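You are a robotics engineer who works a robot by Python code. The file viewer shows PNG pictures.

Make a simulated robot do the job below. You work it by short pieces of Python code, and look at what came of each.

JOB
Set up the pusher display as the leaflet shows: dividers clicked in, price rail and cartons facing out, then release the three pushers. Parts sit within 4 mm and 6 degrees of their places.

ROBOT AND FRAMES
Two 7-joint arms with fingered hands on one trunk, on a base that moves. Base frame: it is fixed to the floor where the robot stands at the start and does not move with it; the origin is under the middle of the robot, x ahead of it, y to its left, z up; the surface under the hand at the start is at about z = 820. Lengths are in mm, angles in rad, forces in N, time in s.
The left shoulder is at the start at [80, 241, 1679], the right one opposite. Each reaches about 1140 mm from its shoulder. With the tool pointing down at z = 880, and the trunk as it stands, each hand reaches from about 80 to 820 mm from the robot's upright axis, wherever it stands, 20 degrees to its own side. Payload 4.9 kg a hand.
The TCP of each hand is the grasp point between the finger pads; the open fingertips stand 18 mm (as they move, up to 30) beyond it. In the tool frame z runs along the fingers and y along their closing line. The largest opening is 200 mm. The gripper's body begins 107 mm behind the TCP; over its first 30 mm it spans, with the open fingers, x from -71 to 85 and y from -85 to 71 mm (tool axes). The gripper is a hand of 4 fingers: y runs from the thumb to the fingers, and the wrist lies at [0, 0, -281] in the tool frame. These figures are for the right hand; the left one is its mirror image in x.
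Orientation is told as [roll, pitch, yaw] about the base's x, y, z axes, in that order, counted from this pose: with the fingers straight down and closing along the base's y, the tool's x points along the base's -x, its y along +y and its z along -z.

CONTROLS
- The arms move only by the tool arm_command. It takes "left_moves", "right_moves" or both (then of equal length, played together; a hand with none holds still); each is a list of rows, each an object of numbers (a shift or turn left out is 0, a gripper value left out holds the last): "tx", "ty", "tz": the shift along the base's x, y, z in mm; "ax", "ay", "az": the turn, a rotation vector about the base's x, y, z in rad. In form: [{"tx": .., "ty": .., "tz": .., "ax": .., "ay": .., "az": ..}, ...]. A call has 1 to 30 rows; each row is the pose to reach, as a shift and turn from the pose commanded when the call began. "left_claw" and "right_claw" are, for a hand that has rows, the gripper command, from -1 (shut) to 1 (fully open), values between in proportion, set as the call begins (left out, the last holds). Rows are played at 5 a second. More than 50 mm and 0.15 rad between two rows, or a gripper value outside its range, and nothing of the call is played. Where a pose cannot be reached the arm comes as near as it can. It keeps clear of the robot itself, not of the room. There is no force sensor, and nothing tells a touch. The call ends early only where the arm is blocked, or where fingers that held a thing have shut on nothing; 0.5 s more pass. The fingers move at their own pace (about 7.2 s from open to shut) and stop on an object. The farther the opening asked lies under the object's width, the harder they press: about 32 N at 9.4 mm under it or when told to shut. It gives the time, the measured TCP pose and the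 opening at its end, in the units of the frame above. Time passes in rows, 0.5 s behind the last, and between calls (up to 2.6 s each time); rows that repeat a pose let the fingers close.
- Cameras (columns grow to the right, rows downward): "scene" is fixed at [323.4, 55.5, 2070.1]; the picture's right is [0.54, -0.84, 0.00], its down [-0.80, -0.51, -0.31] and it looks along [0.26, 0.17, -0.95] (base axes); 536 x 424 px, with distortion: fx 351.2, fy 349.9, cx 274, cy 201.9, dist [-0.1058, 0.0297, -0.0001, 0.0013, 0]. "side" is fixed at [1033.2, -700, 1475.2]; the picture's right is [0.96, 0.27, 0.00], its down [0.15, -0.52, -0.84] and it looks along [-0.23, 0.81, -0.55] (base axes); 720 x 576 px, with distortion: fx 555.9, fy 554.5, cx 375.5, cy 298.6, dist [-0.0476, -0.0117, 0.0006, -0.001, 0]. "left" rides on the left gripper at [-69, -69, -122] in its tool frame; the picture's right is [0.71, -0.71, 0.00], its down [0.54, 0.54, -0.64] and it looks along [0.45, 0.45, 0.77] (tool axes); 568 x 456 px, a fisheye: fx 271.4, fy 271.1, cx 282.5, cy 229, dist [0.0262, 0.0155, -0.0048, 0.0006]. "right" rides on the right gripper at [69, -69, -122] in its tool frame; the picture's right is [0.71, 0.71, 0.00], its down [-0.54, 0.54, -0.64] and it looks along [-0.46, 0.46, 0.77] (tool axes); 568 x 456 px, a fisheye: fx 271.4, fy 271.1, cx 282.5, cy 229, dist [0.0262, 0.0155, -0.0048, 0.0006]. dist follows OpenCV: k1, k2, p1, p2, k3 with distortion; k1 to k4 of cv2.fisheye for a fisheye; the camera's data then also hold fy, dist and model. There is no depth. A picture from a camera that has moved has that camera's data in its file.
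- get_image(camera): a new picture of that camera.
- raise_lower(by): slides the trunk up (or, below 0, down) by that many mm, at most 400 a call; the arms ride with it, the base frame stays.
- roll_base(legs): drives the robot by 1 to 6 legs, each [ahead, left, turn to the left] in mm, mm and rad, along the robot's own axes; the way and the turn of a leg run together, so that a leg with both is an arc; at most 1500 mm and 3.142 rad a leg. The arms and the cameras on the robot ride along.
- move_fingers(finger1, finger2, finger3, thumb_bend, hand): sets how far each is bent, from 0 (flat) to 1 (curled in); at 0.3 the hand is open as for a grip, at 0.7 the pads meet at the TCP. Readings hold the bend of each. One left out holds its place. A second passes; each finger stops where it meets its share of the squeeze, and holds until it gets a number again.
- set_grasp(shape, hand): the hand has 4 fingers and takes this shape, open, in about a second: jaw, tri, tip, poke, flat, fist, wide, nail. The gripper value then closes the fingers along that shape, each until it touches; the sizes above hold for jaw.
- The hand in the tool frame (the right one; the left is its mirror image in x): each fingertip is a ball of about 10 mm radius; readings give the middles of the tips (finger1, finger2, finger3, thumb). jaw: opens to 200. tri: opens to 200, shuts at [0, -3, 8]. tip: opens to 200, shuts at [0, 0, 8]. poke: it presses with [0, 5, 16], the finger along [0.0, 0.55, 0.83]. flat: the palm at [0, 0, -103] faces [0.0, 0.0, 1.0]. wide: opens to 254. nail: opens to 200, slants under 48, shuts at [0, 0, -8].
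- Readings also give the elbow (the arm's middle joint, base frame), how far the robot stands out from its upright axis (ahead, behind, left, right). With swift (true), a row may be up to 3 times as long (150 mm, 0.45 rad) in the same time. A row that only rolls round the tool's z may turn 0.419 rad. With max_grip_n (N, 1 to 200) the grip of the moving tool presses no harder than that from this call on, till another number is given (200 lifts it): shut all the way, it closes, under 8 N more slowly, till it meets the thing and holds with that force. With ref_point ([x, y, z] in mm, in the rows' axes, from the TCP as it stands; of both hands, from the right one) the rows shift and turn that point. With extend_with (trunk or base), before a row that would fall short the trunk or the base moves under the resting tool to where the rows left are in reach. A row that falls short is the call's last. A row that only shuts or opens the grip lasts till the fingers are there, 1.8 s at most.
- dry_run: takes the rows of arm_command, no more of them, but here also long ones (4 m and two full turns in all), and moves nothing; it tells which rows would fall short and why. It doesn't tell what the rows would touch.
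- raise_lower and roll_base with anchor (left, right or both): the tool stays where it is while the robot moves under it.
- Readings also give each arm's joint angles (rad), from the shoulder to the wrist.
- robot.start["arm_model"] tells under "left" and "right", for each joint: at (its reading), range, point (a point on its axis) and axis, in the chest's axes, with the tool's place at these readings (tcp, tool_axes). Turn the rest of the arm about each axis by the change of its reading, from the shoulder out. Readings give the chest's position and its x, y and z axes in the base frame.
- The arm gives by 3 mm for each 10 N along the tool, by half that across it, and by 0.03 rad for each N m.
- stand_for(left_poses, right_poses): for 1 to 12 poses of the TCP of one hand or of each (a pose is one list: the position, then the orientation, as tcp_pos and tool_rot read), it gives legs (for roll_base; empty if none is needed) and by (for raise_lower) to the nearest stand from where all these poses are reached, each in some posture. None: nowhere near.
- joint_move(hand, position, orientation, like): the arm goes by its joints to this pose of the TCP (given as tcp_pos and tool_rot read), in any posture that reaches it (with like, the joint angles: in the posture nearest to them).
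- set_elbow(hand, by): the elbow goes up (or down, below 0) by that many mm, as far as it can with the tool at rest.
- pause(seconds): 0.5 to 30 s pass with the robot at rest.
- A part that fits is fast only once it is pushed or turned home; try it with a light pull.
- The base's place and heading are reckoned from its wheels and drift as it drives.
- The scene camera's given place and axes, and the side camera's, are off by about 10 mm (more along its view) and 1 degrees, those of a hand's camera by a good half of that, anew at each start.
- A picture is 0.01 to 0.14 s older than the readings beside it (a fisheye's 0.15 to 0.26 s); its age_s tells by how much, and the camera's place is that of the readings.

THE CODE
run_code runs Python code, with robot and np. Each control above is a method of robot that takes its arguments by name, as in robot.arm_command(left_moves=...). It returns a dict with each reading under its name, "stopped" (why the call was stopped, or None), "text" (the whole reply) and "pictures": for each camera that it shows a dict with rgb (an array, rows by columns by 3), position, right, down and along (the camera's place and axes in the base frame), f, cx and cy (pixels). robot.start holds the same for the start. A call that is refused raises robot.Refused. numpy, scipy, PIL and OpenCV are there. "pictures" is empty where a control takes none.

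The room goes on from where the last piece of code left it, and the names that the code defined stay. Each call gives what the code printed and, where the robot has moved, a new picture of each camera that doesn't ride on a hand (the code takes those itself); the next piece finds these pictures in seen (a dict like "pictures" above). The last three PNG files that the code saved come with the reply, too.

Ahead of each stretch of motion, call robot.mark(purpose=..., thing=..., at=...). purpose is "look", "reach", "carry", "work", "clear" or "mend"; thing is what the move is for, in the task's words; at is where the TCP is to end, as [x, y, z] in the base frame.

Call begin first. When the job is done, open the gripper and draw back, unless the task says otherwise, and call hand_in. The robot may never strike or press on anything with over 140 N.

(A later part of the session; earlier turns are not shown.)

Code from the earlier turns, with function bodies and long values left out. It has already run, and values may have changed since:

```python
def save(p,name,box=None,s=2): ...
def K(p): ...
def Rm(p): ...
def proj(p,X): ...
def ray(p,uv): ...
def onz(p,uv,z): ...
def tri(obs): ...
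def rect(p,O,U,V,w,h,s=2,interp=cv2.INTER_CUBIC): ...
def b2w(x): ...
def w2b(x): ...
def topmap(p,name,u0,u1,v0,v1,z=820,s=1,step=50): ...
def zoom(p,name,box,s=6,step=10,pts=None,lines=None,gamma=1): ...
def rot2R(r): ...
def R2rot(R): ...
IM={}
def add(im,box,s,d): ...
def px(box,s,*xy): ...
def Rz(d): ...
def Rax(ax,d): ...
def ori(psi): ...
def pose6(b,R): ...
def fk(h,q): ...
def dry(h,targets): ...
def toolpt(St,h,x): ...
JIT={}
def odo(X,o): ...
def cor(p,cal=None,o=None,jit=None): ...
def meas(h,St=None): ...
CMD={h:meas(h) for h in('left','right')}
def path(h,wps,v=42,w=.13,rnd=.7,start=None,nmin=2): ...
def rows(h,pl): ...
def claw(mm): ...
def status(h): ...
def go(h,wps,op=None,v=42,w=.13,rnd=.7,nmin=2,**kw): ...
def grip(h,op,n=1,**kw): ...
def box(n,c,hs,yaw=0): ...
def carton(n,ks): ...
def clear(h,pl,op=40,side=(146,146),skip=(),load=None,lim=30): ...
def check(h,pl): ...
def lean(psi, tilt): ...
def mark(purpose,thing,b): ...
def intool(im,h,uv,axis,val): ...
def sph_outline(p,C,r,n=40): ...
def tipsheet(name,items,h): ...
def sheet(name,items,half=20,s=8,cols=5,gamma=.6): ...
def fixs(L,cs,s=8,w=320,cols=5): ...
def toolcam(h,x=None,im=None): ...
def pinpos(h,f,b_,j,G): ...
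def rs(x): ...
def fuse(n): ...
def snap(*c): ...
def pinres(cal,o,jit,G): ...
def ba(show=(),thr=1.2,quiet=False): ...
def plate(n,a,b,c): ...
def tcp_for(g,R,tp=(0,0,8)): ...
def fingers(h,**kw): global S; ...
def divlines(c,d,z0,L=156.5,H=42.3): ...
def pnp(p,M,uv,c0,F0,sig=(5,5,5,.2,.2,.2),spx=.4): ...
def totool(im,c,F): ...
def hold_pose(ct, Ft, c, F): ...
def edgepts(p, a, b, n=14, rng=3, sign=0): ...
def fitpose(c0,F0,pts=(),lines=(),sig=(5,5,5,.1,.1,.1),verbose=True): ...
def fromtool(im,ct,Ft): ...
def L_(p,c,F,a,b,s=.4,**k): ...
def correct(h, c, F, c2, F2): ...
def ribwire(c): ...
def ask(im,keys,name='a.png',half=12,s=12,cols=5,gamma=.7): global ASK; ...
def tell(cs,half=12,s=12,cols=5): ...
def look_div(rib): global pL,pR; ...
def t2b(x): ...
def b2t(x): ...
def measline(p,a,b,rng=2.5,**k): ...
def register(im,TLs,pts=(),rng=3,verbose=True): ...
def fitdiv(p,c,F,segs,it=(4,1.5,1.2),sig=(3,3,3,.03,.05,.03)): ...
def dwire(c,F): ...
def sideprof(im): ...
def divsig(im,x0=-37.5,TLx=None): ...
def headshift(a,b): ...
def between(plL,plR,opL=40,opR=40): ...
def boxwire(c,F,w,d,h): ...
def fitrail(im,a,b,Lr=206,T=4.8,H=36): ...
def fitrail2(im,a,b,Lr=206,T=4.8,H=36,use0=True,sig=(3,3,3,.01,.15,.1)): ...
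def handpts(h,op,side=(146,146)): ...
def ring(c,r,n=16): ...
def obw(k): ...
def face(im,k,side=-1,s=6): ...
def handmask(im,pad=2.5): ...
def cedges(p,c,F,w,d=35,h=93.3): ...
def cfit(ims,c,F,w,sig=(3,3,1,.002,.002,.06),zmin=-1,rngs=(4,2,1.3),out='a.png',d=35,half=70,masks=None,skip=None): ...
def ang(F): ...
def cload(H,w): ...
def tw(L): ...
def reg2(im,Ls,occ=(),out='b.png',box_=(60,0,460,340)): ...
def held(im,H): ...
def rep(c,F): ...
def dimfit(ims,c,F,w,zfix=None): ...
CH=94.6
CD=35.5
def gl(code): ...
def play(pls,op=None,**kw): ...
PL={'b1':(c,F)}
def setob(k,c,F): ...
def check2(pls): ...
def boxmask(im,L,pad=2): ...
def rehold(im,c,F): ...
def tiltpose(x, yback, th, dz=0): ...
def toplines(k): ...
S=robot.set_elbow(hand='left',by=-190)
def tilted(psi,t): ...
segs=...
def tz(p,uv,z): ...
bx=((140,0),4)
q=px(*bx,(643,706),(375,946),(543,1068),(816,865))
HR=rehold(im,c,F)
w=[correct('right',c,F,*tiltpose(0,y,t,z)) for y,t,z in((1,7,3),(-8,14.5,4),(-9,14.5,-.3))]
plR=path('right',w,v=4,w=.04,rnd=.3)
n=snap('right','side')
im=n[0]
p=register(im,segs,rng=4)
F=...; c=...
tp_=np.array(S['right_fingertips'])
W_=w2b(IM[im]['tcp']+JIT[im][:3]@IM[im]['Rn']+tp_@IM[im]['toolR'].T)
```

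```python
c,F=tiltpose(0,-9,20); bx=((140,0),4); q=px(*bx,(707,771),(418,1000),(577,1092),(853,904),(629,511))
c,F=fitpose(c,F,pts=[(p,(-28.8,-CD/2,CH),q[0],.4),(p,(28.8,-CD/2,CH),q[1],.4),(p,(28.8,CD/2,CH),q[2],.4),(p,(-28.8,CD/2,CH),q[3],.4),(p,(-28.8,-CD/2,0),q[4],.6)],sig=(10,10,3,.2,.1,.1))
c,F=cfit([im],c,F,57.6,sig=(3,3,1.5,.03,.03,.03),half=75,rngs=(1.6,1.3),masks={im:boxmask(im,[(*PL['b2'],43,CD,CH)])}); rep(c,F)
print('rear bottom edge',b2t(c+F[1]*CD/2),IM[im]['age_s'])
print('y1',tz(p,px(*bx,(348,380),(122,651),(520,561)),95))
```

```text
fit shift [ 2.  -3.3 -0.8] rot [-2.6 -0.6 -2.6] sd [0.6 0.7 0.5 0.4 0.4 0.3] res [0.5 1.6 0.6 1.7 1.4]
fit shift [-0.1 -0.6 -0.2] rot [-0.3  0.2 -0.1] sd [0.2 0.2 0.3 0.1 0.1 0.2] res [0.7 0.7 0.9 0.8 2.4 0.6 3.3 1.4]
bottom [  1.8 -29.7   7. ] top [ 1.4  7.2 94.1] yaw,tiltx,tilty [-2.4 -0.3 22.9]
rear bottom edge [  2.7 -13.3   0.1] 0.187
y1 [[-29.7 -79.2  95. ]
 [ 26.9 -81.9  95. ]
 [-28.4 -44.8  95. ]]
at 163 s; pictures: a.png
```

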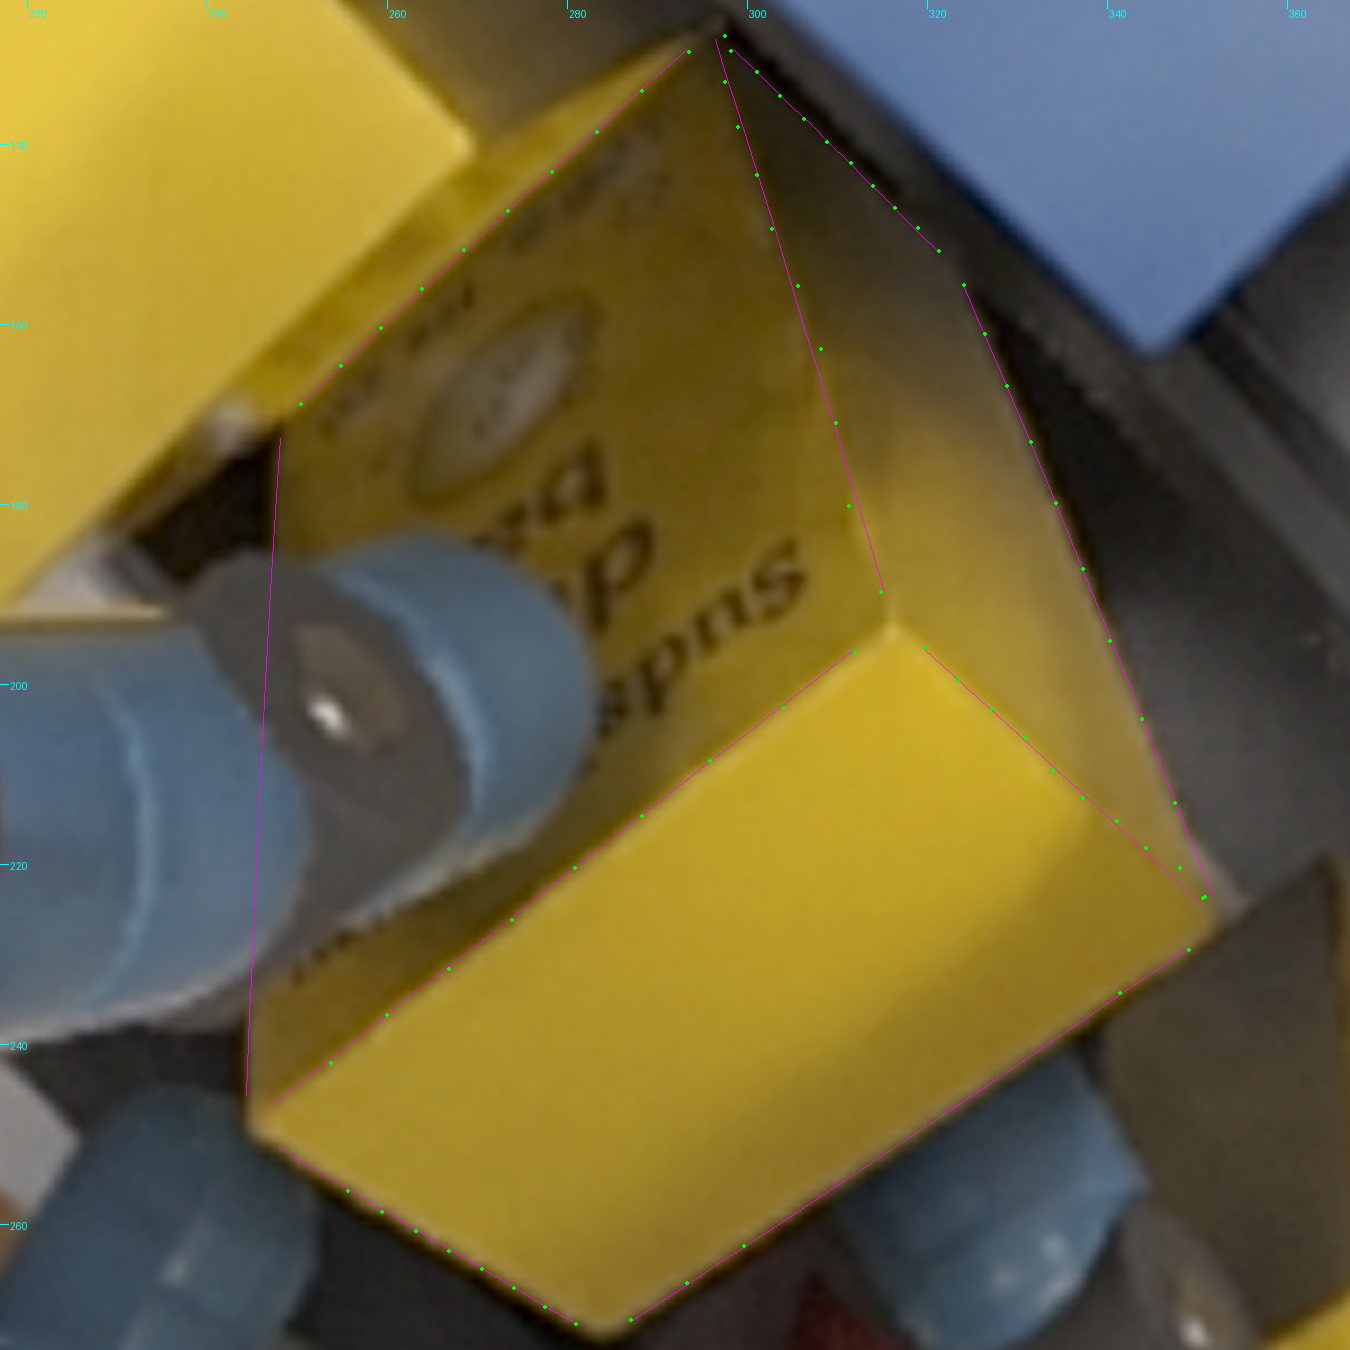

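```python
mark('clear','yellow carton',CMD['right'][0]+[0,-22,15])
fingers('right',finger2=.628,thumb_bend=.613)
n=snap('right','side'); im=n[0]
p=register(im,segs,rng=4)
zoom(p,'b.png',(140,0,480,300),4,20,lines=tw(segs+toplines('y1')+toplines('b2')),gamma=.7)
zoom(cor(n[1]),'c.png',(255,150,385,300),7,20,gamma=.7)
tp_=np.array(S['right_fingertips']); W_=w2b(IM[im]['tcp']+JIT[im][:3]@IM[im]['Rn']+tp_@IM[im]['toolR'].T); print(b2t(W_))
```

```text
right tcp [-133.5  661.6  927.8] err [ 1.2 -0.2  1.6] roterr [-0.0, -0.2, -0.12] w 129.2 elbow [ 272.   653.4 1215.9] q [0.099, 0.653, -1.494, 1.548, 0.962, -1.637, 1.443] 
  tips [[139.2, 0.2, -10.7], [-4.1, 30.4, 9.5], [-49.3, 0.0, 7.4], [0.3, -33.1, 9.2]] bend [0.1, 0.62, 0.54, 0.62] chest z 1569.4 t 163.8
snap ['right67', 'side67']
reg right67 [-1.9 -0.2 -3.6] [0.02, 0.05, -0.01] [1.3 0.3 1.4 0.3 1.  1.5 2.9]
[[-136.8    7.8  105.1]
 [   7.1   25.3   76. ]
 [  51.3   -4.5   87.3]
 [   0.7  -34.8   96. ]]
at 164 s; pictures: scene, side, b.png, c.png
```

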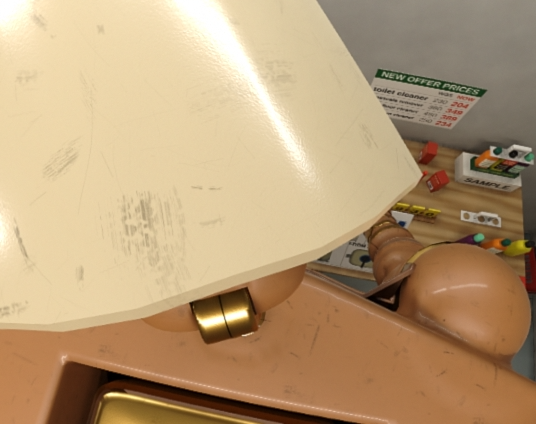

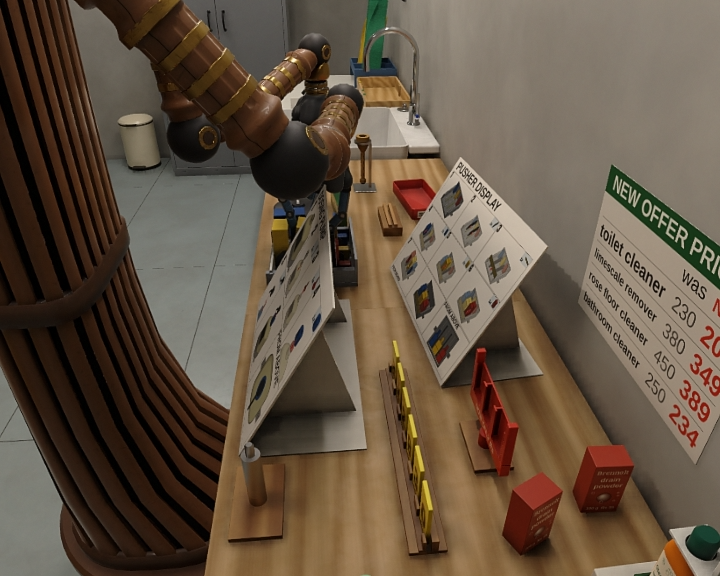

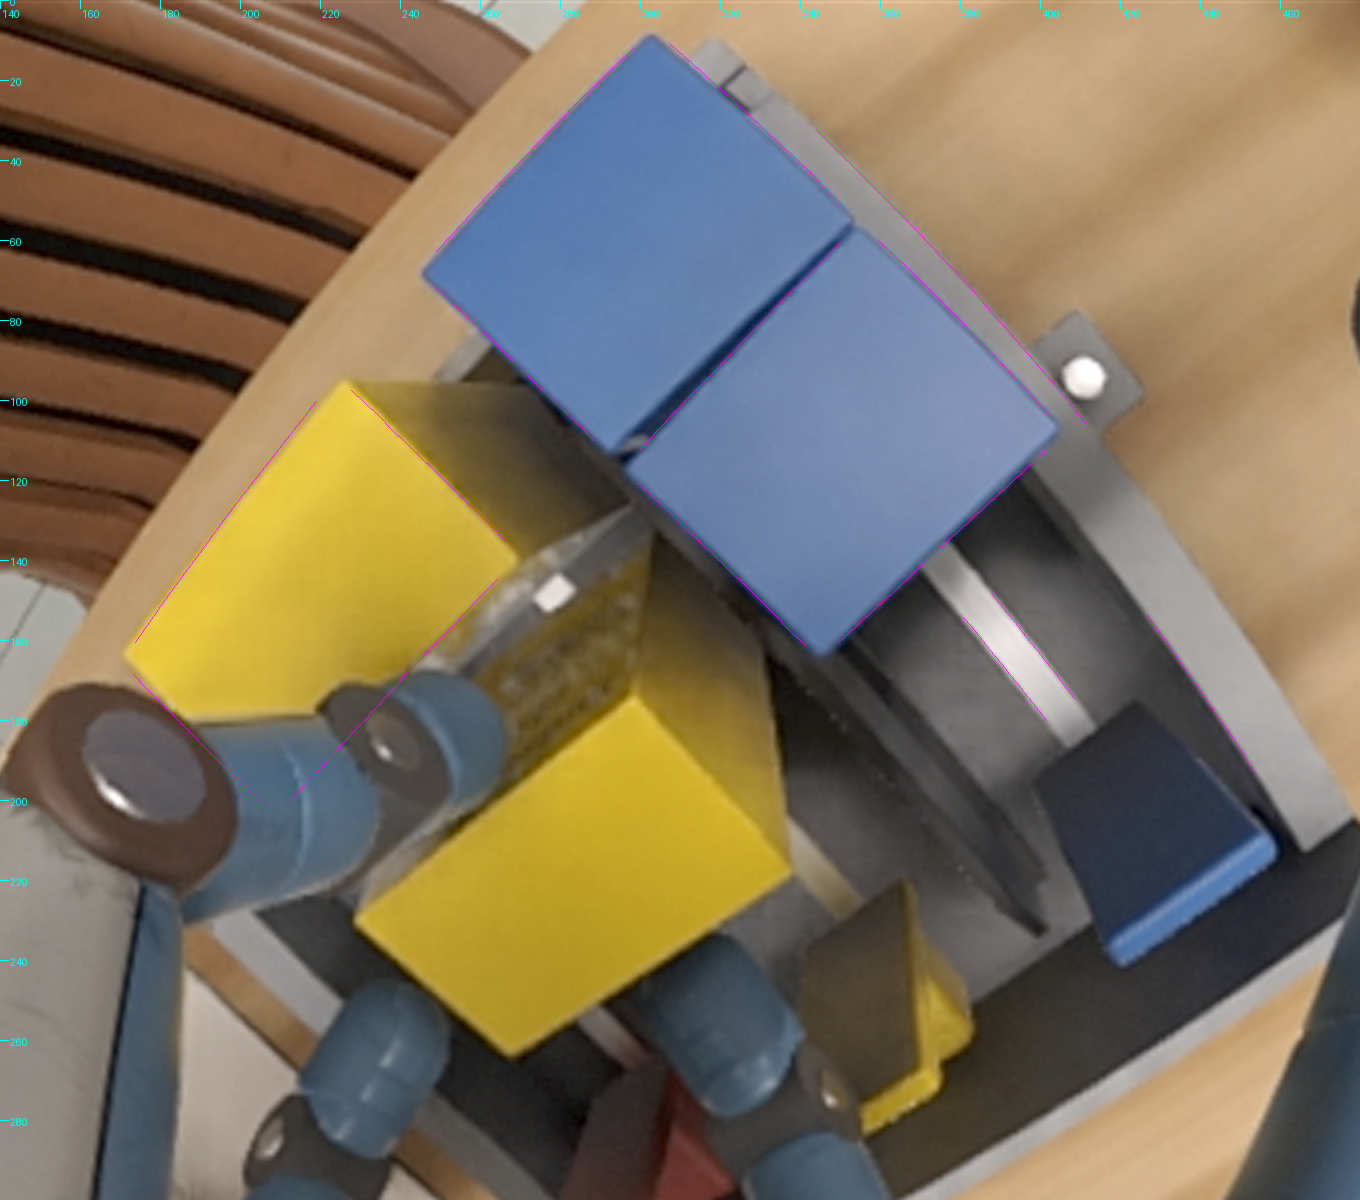

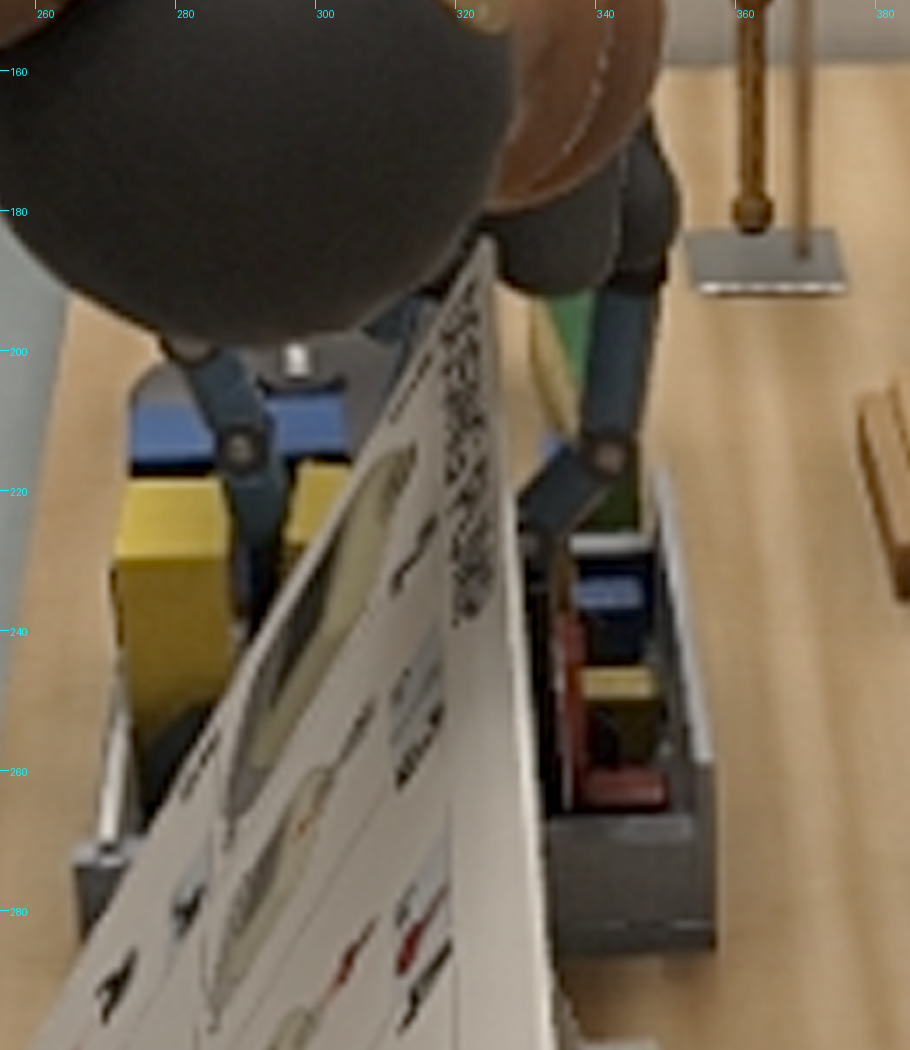

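```python
c,F=tiltpose(0,-3,8); q=px(*bx,(635,693),(354,920),(511,1058),(793,874),(653,530))
c,F=fitpose(c,F,pts=[(p,(-28.8,-CD/2,CH),q[0],.4),(p,(28.8,-CD/2,CH),q[1],.4),(p,(28.8,CD/2,CH),q[2],.4),(p,(-28.8,CD/2,CH),q[3],.4),(p,(-28.8,-CD/2,0),q[4],1.5)],sig=(10,10,1,.2,.1,.1))
c,F=cfit([im],c,F,57.6,sig=(3,3,.7,.03,.03,.03),half=75,rngs=(1.6,1.3),masks={im:boxmask(im,[(*PL['b2'],43,CD,CH)])}); rep(c,F)
print('rear bottom edge',b2t(c+F[1]*CD/2),IM[im]['age_s'])
c_,F_=cfit([im],*PL['y1'],57.6,sig=(3,3,.5,.003,.003,.05),half=85,zmin=45,out='b.png'); rep(c_,F_)
```

```text
fit shift [ 2.1 -1.4 -1.6] rot [-1.6  0.1 -4.2] sd [1.1 1.  0.7 0.6 0.5 0.3] res [0.8 0.6 0.5 1.5 0.6]
fit shift [-0.9 -1.   0.4] rot [-0.5  0.5  0.5] sd [0.2 0.2 0.3 0.1 0.1 0.2] res [3.8 1.3 0.8 2.3 1.4 0.3 2.4 1.2]
bottom [  1.2 -23.1   2.2] top [ 2.2 -6.6 95.3] yaw,tiltx,tilty [-3.8  0.6 10.1]
rear bottom edge [ 2.3 -5.7 -0.9] 0.181
fit shift [ 0.4 -0.1 -0.9] rot [ 0.1 -0.1 -1.3] sd [0.3 0.3 0.6 0.2 0.2 0.3] res [0.9 3.2 1.2 3.2 0.8]
bottom [  0.3 -63.4  -0.6] top [  0.1 -63.6  94. ] yaw,tiltx,tilty [-1.5 -0.2 -0.1]
at 164 s; pictures: a.png, b.png
```

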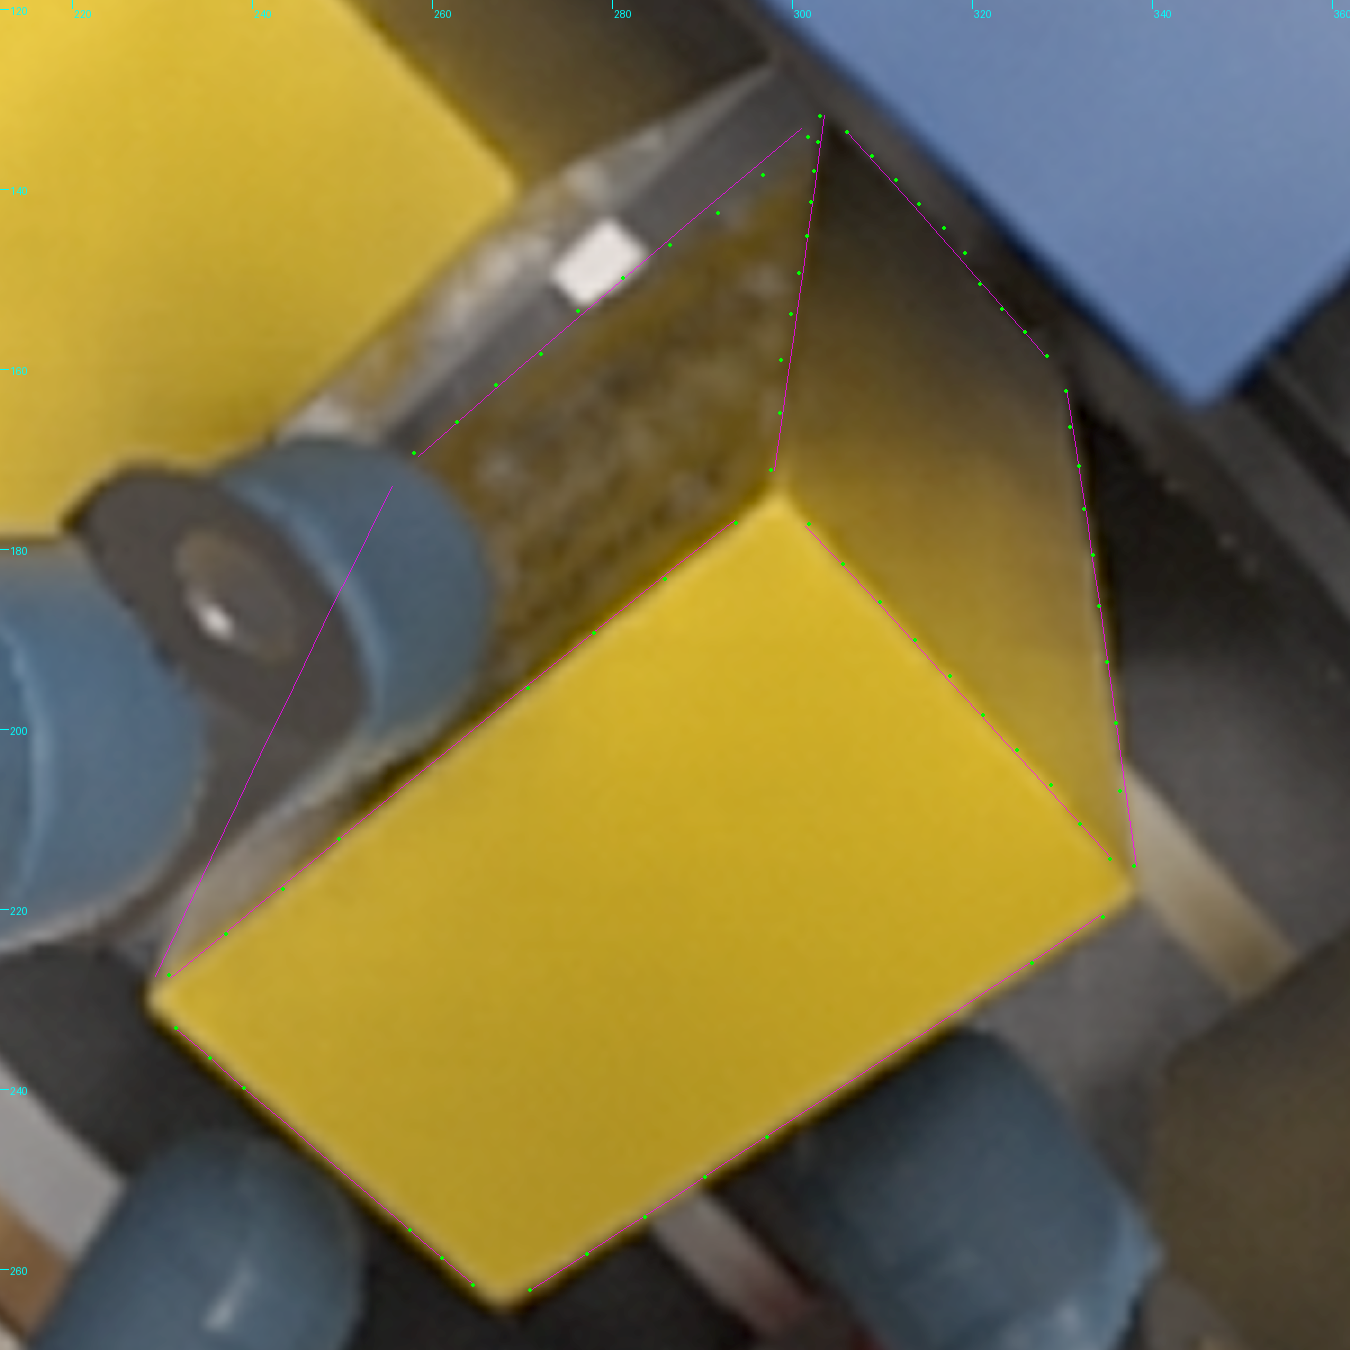

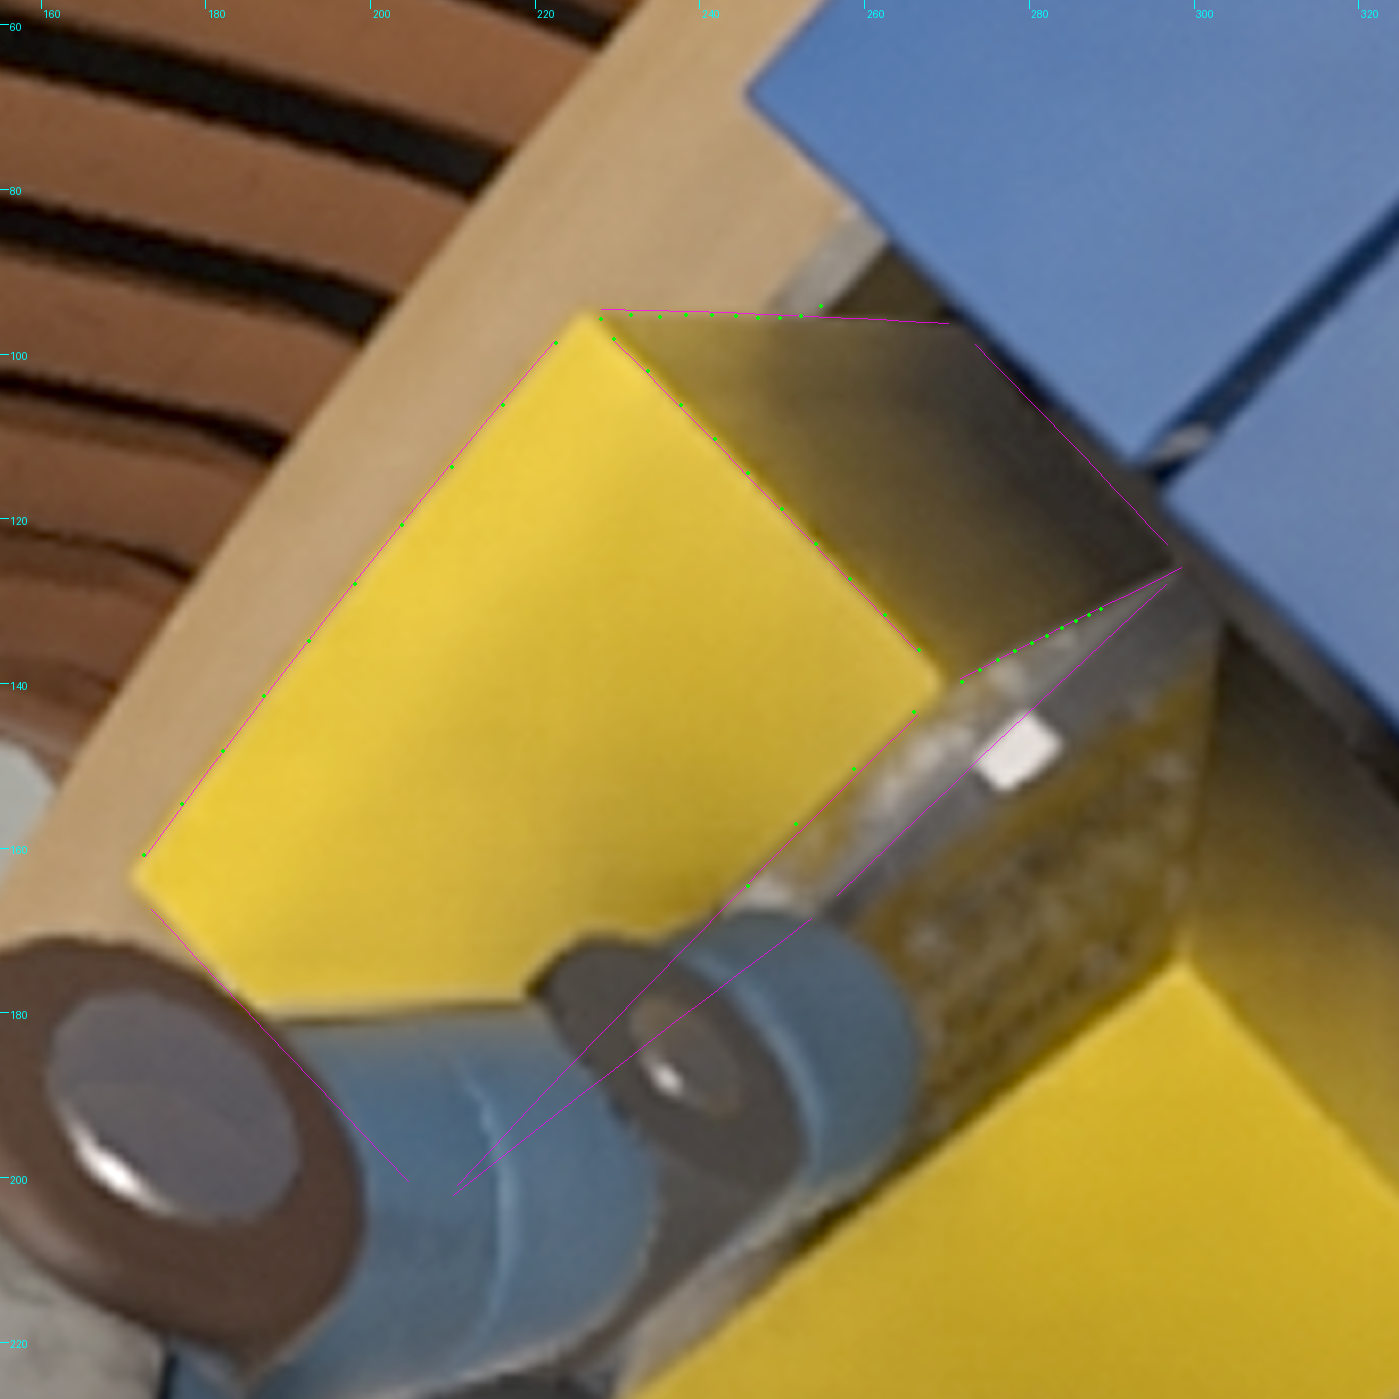

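```python
mark('mend','yellow carton',CMD['right'][0])
fingers('right',finger2=.66)
n=snap('right','side'); im=n[0]
p=register(im,segs,rng=4)
zoom(p,'b.png',(140,0,480,300),4,20,lines=tw(segs+toplines('y1')+toplines('b2')),gamma=.7)
zoom(cor(n[1]),'c.png',(255,150,385,300),7,20,gamma=.7)
tp_=np.array(S['right_fingertips']); W_=w2b(IM[im]['tcp']+JIT[im][:3]@IM[im]['Rn']+tp_@IM[im]['toolR'].T); print(b2t(W_))
```

```text
right tcp [-134.6  660.9  925.9] err [ 0.  -0.8 -0.3] roterr [-0.17, -0.25, -0.17] w 129.2 elbow [ 272.   653.4 1215.9] q [0.099, 0.651, -1.492, 1.546, 0.963, -1.637, 1.443] 
  tips [[139.2, 0.2, -10.7], [4.8, 25.6, 8.5], [-49.3, 0.0, 7.4], [0.2, -35.7, 7.4]] bend [0.1, 0.63, 0.54, 0.6] chest z 1569.3 t 164.9
snap ['right68', 'side68']
reg right68 [-0.5  0.8 -3.3] [-0.01, -0.01, 0.01] [1.5 0.5 2.5 0.3 0.9 2.2 2. ]
[[-136.7    8.7  104.4]
 [  -1.8   22.    77.8]
 [  51.4   -4.    86.7]
 [   0.7  -36.1   98. ]]
at 165 s; pictures: scene, side, b.png, c.png
```

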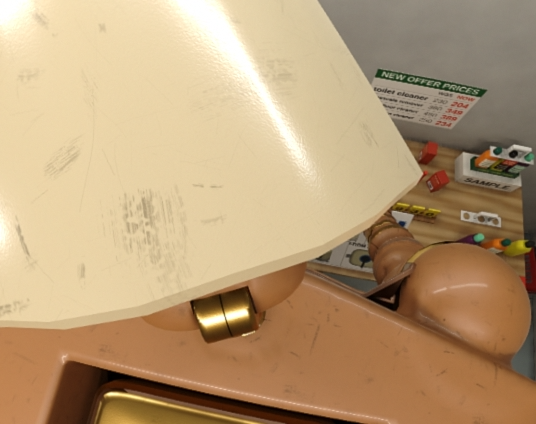

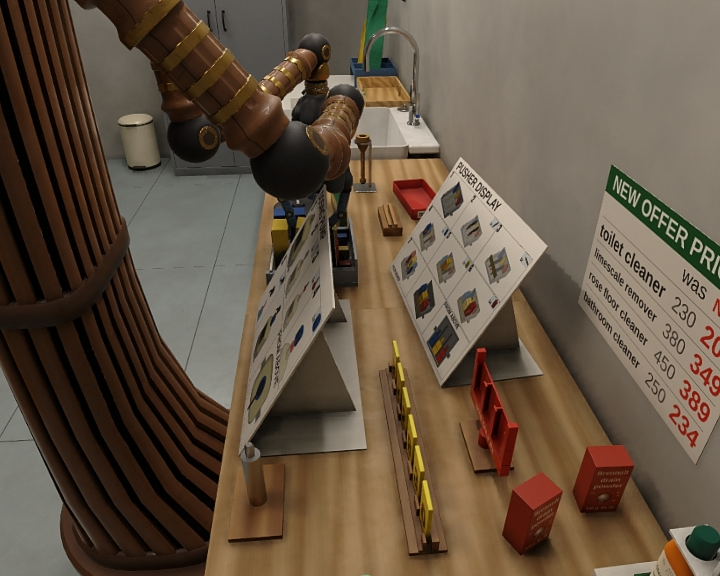

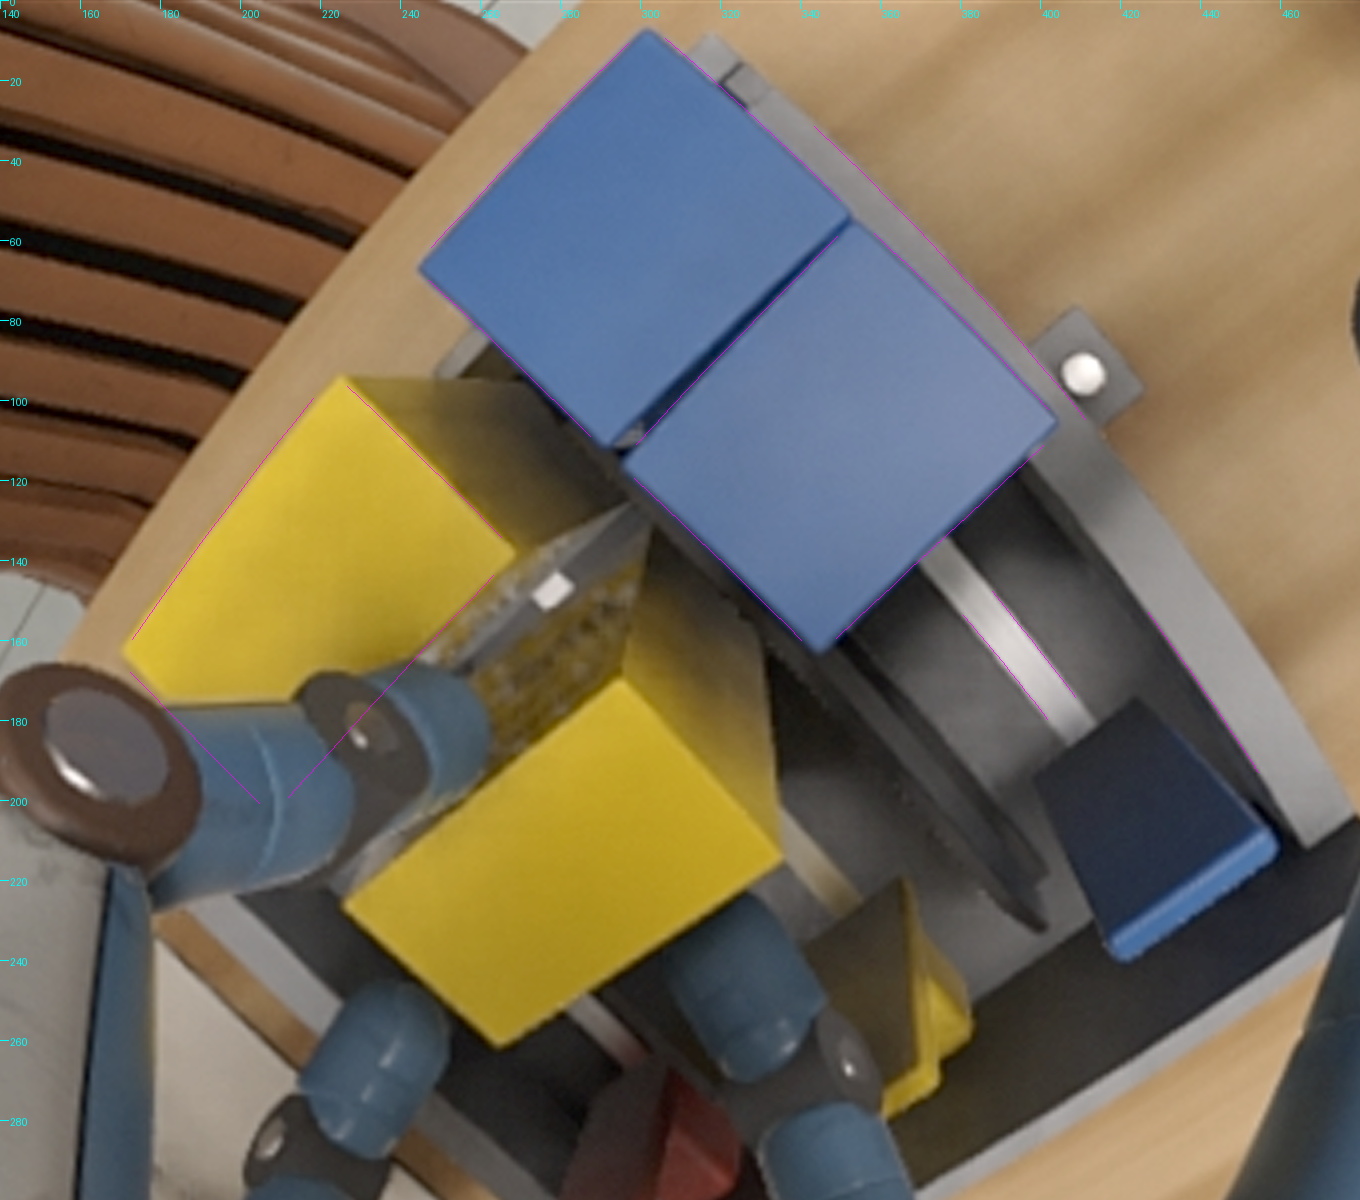

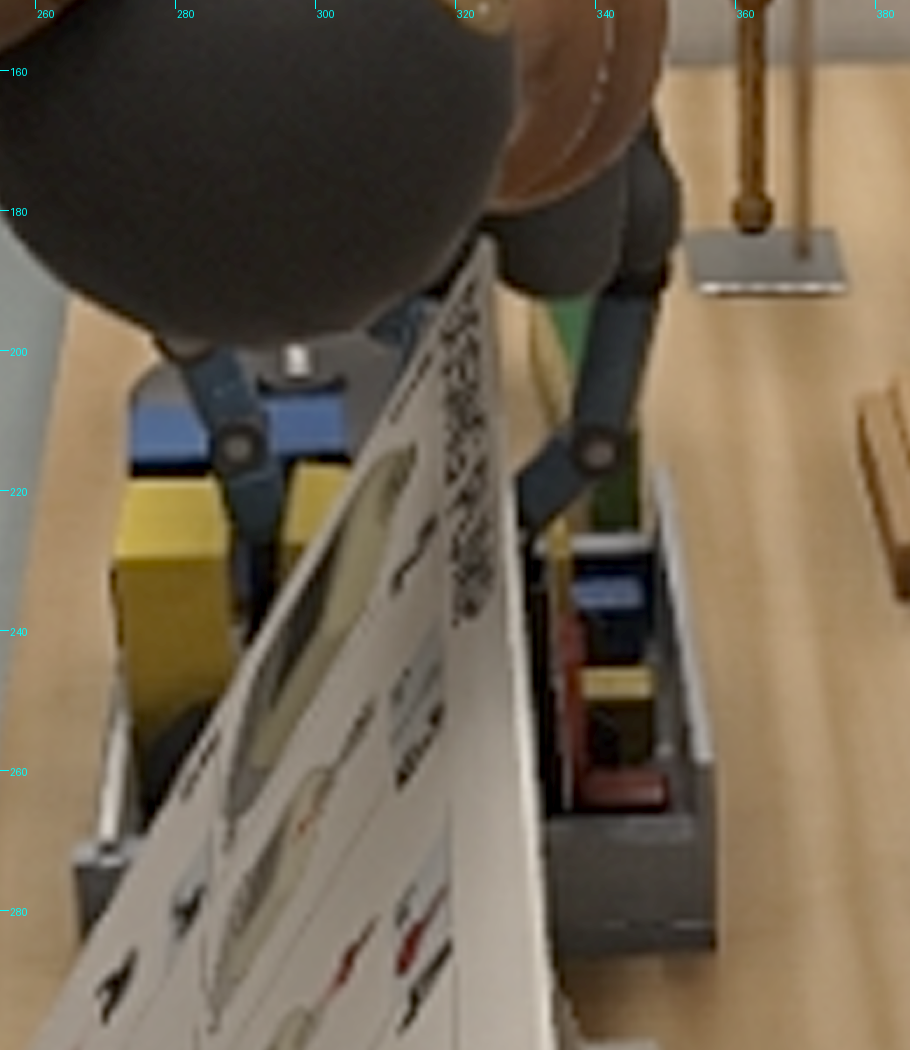

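```python
clear('right',[CMD['right']],op=33,side=(146,146)); clear('right',[CMD['right']],op=33,side=(146,100))
grip('right',29,n=8)
n=snap('right','side'); im=n[0]
p=register(im,segs,rng=4)
zoom(p,'b.png',(140,0,480,300),4,20,lines=tw(segs+toplines('y1')+toplines('b2')),gamma=.7)
zoom(cor(n[1]),'c.png',(255,150,385,300),7,20,gamma=.7)
tp_=np.array(S['right_fingertips']); W_=w2b(IM[im]['tcp']+JIT[im][:3]@IM[im]['Rn']+tp_@IM[im]['toolR'].T); print(b2t(W_))
```

```text
clear 1 {'leafD': (26.3, 'f3tip', 0), 'py': (10.4, 'f2b', 0), 'y1': (7.8, 'thtip', 0)}
clear 1 {'py': (10.4, 'f2b', 0), 'y1': (7.8, 'thtip', 0)}
right tcp [-134.6  660.8  925.5] err [-0.  -0.9 -0.7] roterr [-0.17, -0.25, -0.17] w 32.9 elbow [ 273.7  654.1 1215.9] q [0.099, 0.651, -1.492, 1.545, 0.962, -1.635, 1.443] 
  tips [[116.5, -0.3, 5.9], [0.0, 22.8, 7.8], [-114.5, -0.1, 7.4], [0.9, -26.7, 7.1]] bend [0.26, 0.65, 0.26, 0.62] chest z 1569.3 t 167.3
snap ['right69', 'side69']
reg right69 [-0.5  0.8 -3.2] [-0.01, 0.01, 0.0] [1.1 0.3 2.3 2.5 0.8 2.  1.7]
[[-114.3    2.1   88.5]
 [   2.8   19.2   79.1]
 [ 116.5   -6.5   86.3]
 [   0.3  -27.5   95.2]]
at 167 s; pictures: scene, side, b.png, c.png
```

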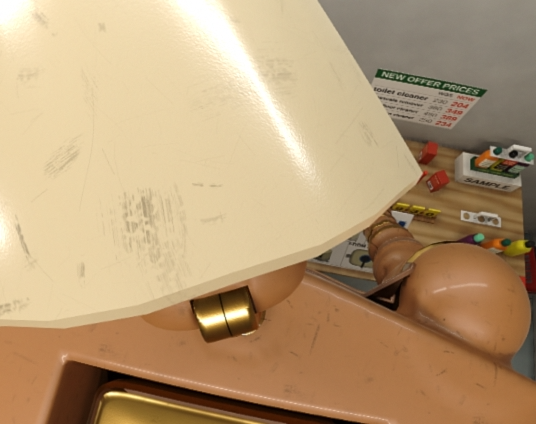

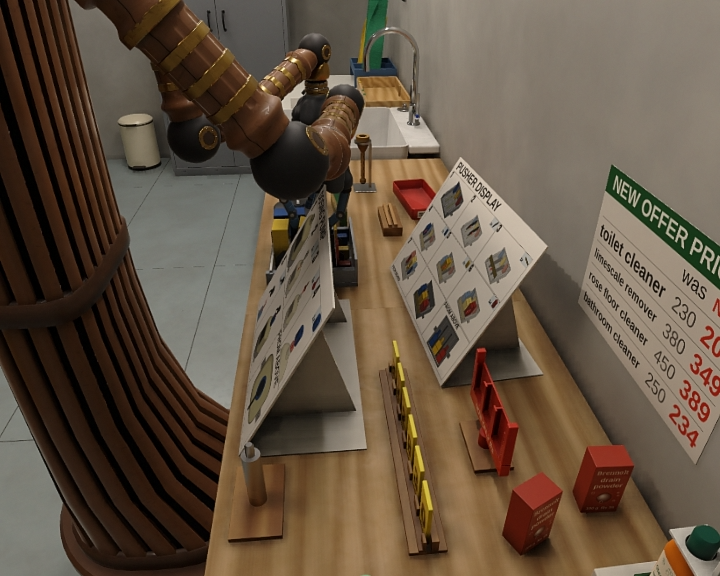

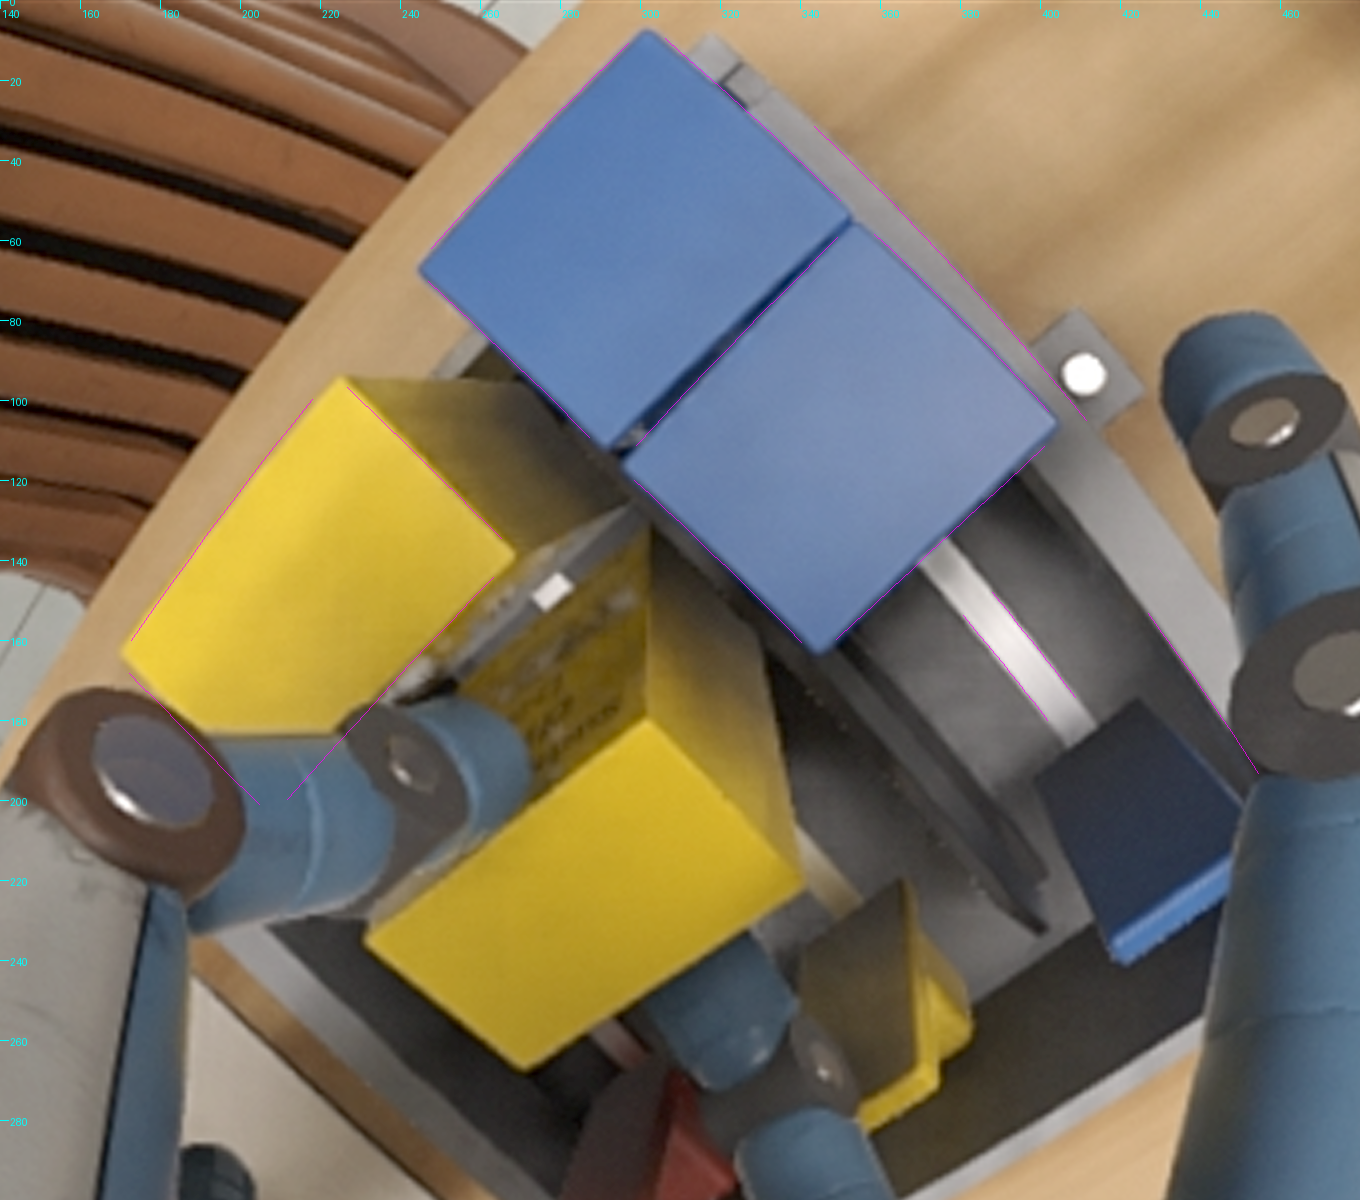

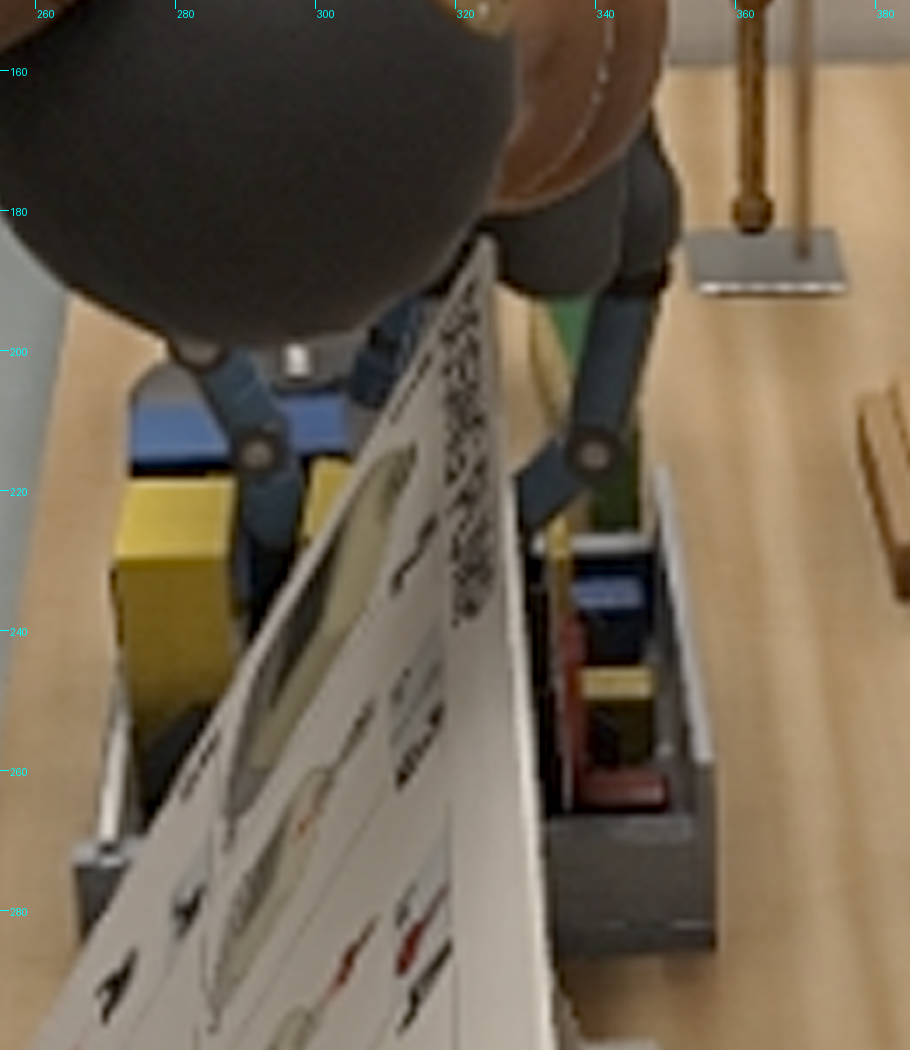

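```python
for k,v in IM.items():
    if k.startswith('right') and 5<int(k[5:])<38 or k in('left37','left38','right69'):
        h=v['cam']; s=v['S']; t=np.array(s[h+'_fingertips']); print(k,s['clock'],s[h+'_shape'],s[h+'_gripper_width'],t[0,0],t[2,0],t[1,1],t[3,1])
c,F=tiltpose(1,-6,13); q=px(*bx,(649,716),(362,940),(524,1073),(805,885),(650,523))
c,F=fitpose(c,F,pts=[(p,(-28.8,-CD/2,CH),q[0],.4),(p,(28.8,-CD/2,CH),q[1],.4),(p,(28.8,CD/2,CH),q[2],.4),(p,(-28.8,CD/2,CH),q[3],.4),(p,(-28.8,-CD/2,0),q[4],1.5)],sig=(10,10,1,.2,.1,.1))
c,F=cfit([im],c,F,57.6,sig=(3,3,.7,.03,.03,.03),half=75,rngs=(1.6,1.3),masks={im:boxmask(im,[(*PL['b2'],43,CD,CH)])}); rep(c,F)
print('rear bottom edge',b2t(c+F[1]*CD/2),'tips in carton',(W_-c)@F.T)
```

```text
right6 17.5 fingers 72.9 88.3 -145.9 13.2 -3.9
right7 18.7 fingers 72.9 88.3 -145.9 13.2 -3.9
right8 20.4 fingers 72.9 88.3 -145.9 13.6 -3.9
right9 21.3 fingers 72.9 88.3 -145.9 13.2 -3.8
right10 22.3 fingers 72.9 88.3 -145.9 13.9 -2.5
right11 23.6 fingers 72.9 88.3 -145.9 10.2 -6.5
right12 24.5 fingers 72.8 88.3 -145.9 12.0 -4.6
right13 26.3 fingers 72.8 88.3 -145.9 13.3 -4.6
right14 27.8 tip 21.8 143.9 -145.9 21.3 -19.6
right15 29.4 tip 21.7 145.9 -145.9 21.3 -19.6
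right16 30.9 tip 0.0 143.8 -141.0 11.2 -8.4
right17 32.1 tip 0.0 142.3 -139.3 10.1 -8.5
right18 33.6 tip 0.0 139.7 -137.4 10.1 -9.4
right19 34.3 tip 0.0 133.6 -134.4 8.2 -9.1
right20 36.2 fingers 126.3 140.0 -138.6 8.2 -8.2
right21 37.8 fingers 126.4 140.0 -138.6 7.3 -8.9
right22 38.7 fingers 126.4 140.0 -138.6 7.3 -8.9
right23 40.1 fingers 126.4 140.0 -138.6 7.7 -10.4
right24 40.7 fingers 126.4 140.0 -138.6 7.7 -8.6
right25 42.9 fingers 126.4 140.0 -138.6 7.3 -9.8
right26 44.1 fingers 126.4 140.0 -138.6 7.2 -9.8
right27 45.0 tip 8.8 140.0 -138.6 10.8 -14.5
right28 50.4 tip 25.0 145.9 -143.7 22.0 -21.5
right29 53.4 tip 1.1 130.7 -128.1 8.0 -8.2
right30 59.4 fingers 126.6 140.2 -137.9 8.0 -8.2
right31 60.7 fingers 126.6 140.2 -137.9 7.7 -8.2
right32 62.1 fingers 126.2 140.2 -141.5 7.7 -7.7
right33 63.1 fingers 126.4 140.2 -137.8 7.7 -9.3
right34 63.5 fingers 126.4 140.2 -137.8 7.7 -9.3
right35 63.8 fingers 126.4 140.2 -137.8 7.7 -9.3
right36 65.7 tip 24.9 146.1 -145.8 22.7 -21.6
left37 72.8 tip 24.3 -146.0 146.0 22.0 -22.1
right37 72.8 tip 62.3 146.1 -145.8 40.2 -41.1
left38 76.9 fingers 124.5 -137.5 138.3 10.2 -7.9
right69 167.3 tip 32.9 116.5 -114.5 22.8 -26.7
fit shift [ 1.3 -0.4 -1.3] rot [ 0.1  0.1 -4.1] sd [1.1 1.  0.7 0.6 0.5 0.3] res [0.9 0.9 1.2 2.  0.5]
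fit shift [-1.3 -0.3  0.2] rot [-0.   0.8  0.4] sd [0.2 0.2 0.3 0.1 0.1 0.2] res [2.1 1.7 0.3 2.8 1.9 0.5 1.9 2. ]
bottom [  0.9 -24.1   3.5] top [ 2.3 -3.  95.7] yaw,tiltx,tilty [-3.8  0.8 12.9]
rear bottom edge [ 2.1 -6.8 -0.4] tips in carton [[-116.8   -1.    86.9]
 [  -1.    25.4   83.3]
 [ 114.1    6.1   86.2]
 [  -0.4  -23.9   88.6]]
at 167 s; pictures: a.png
```

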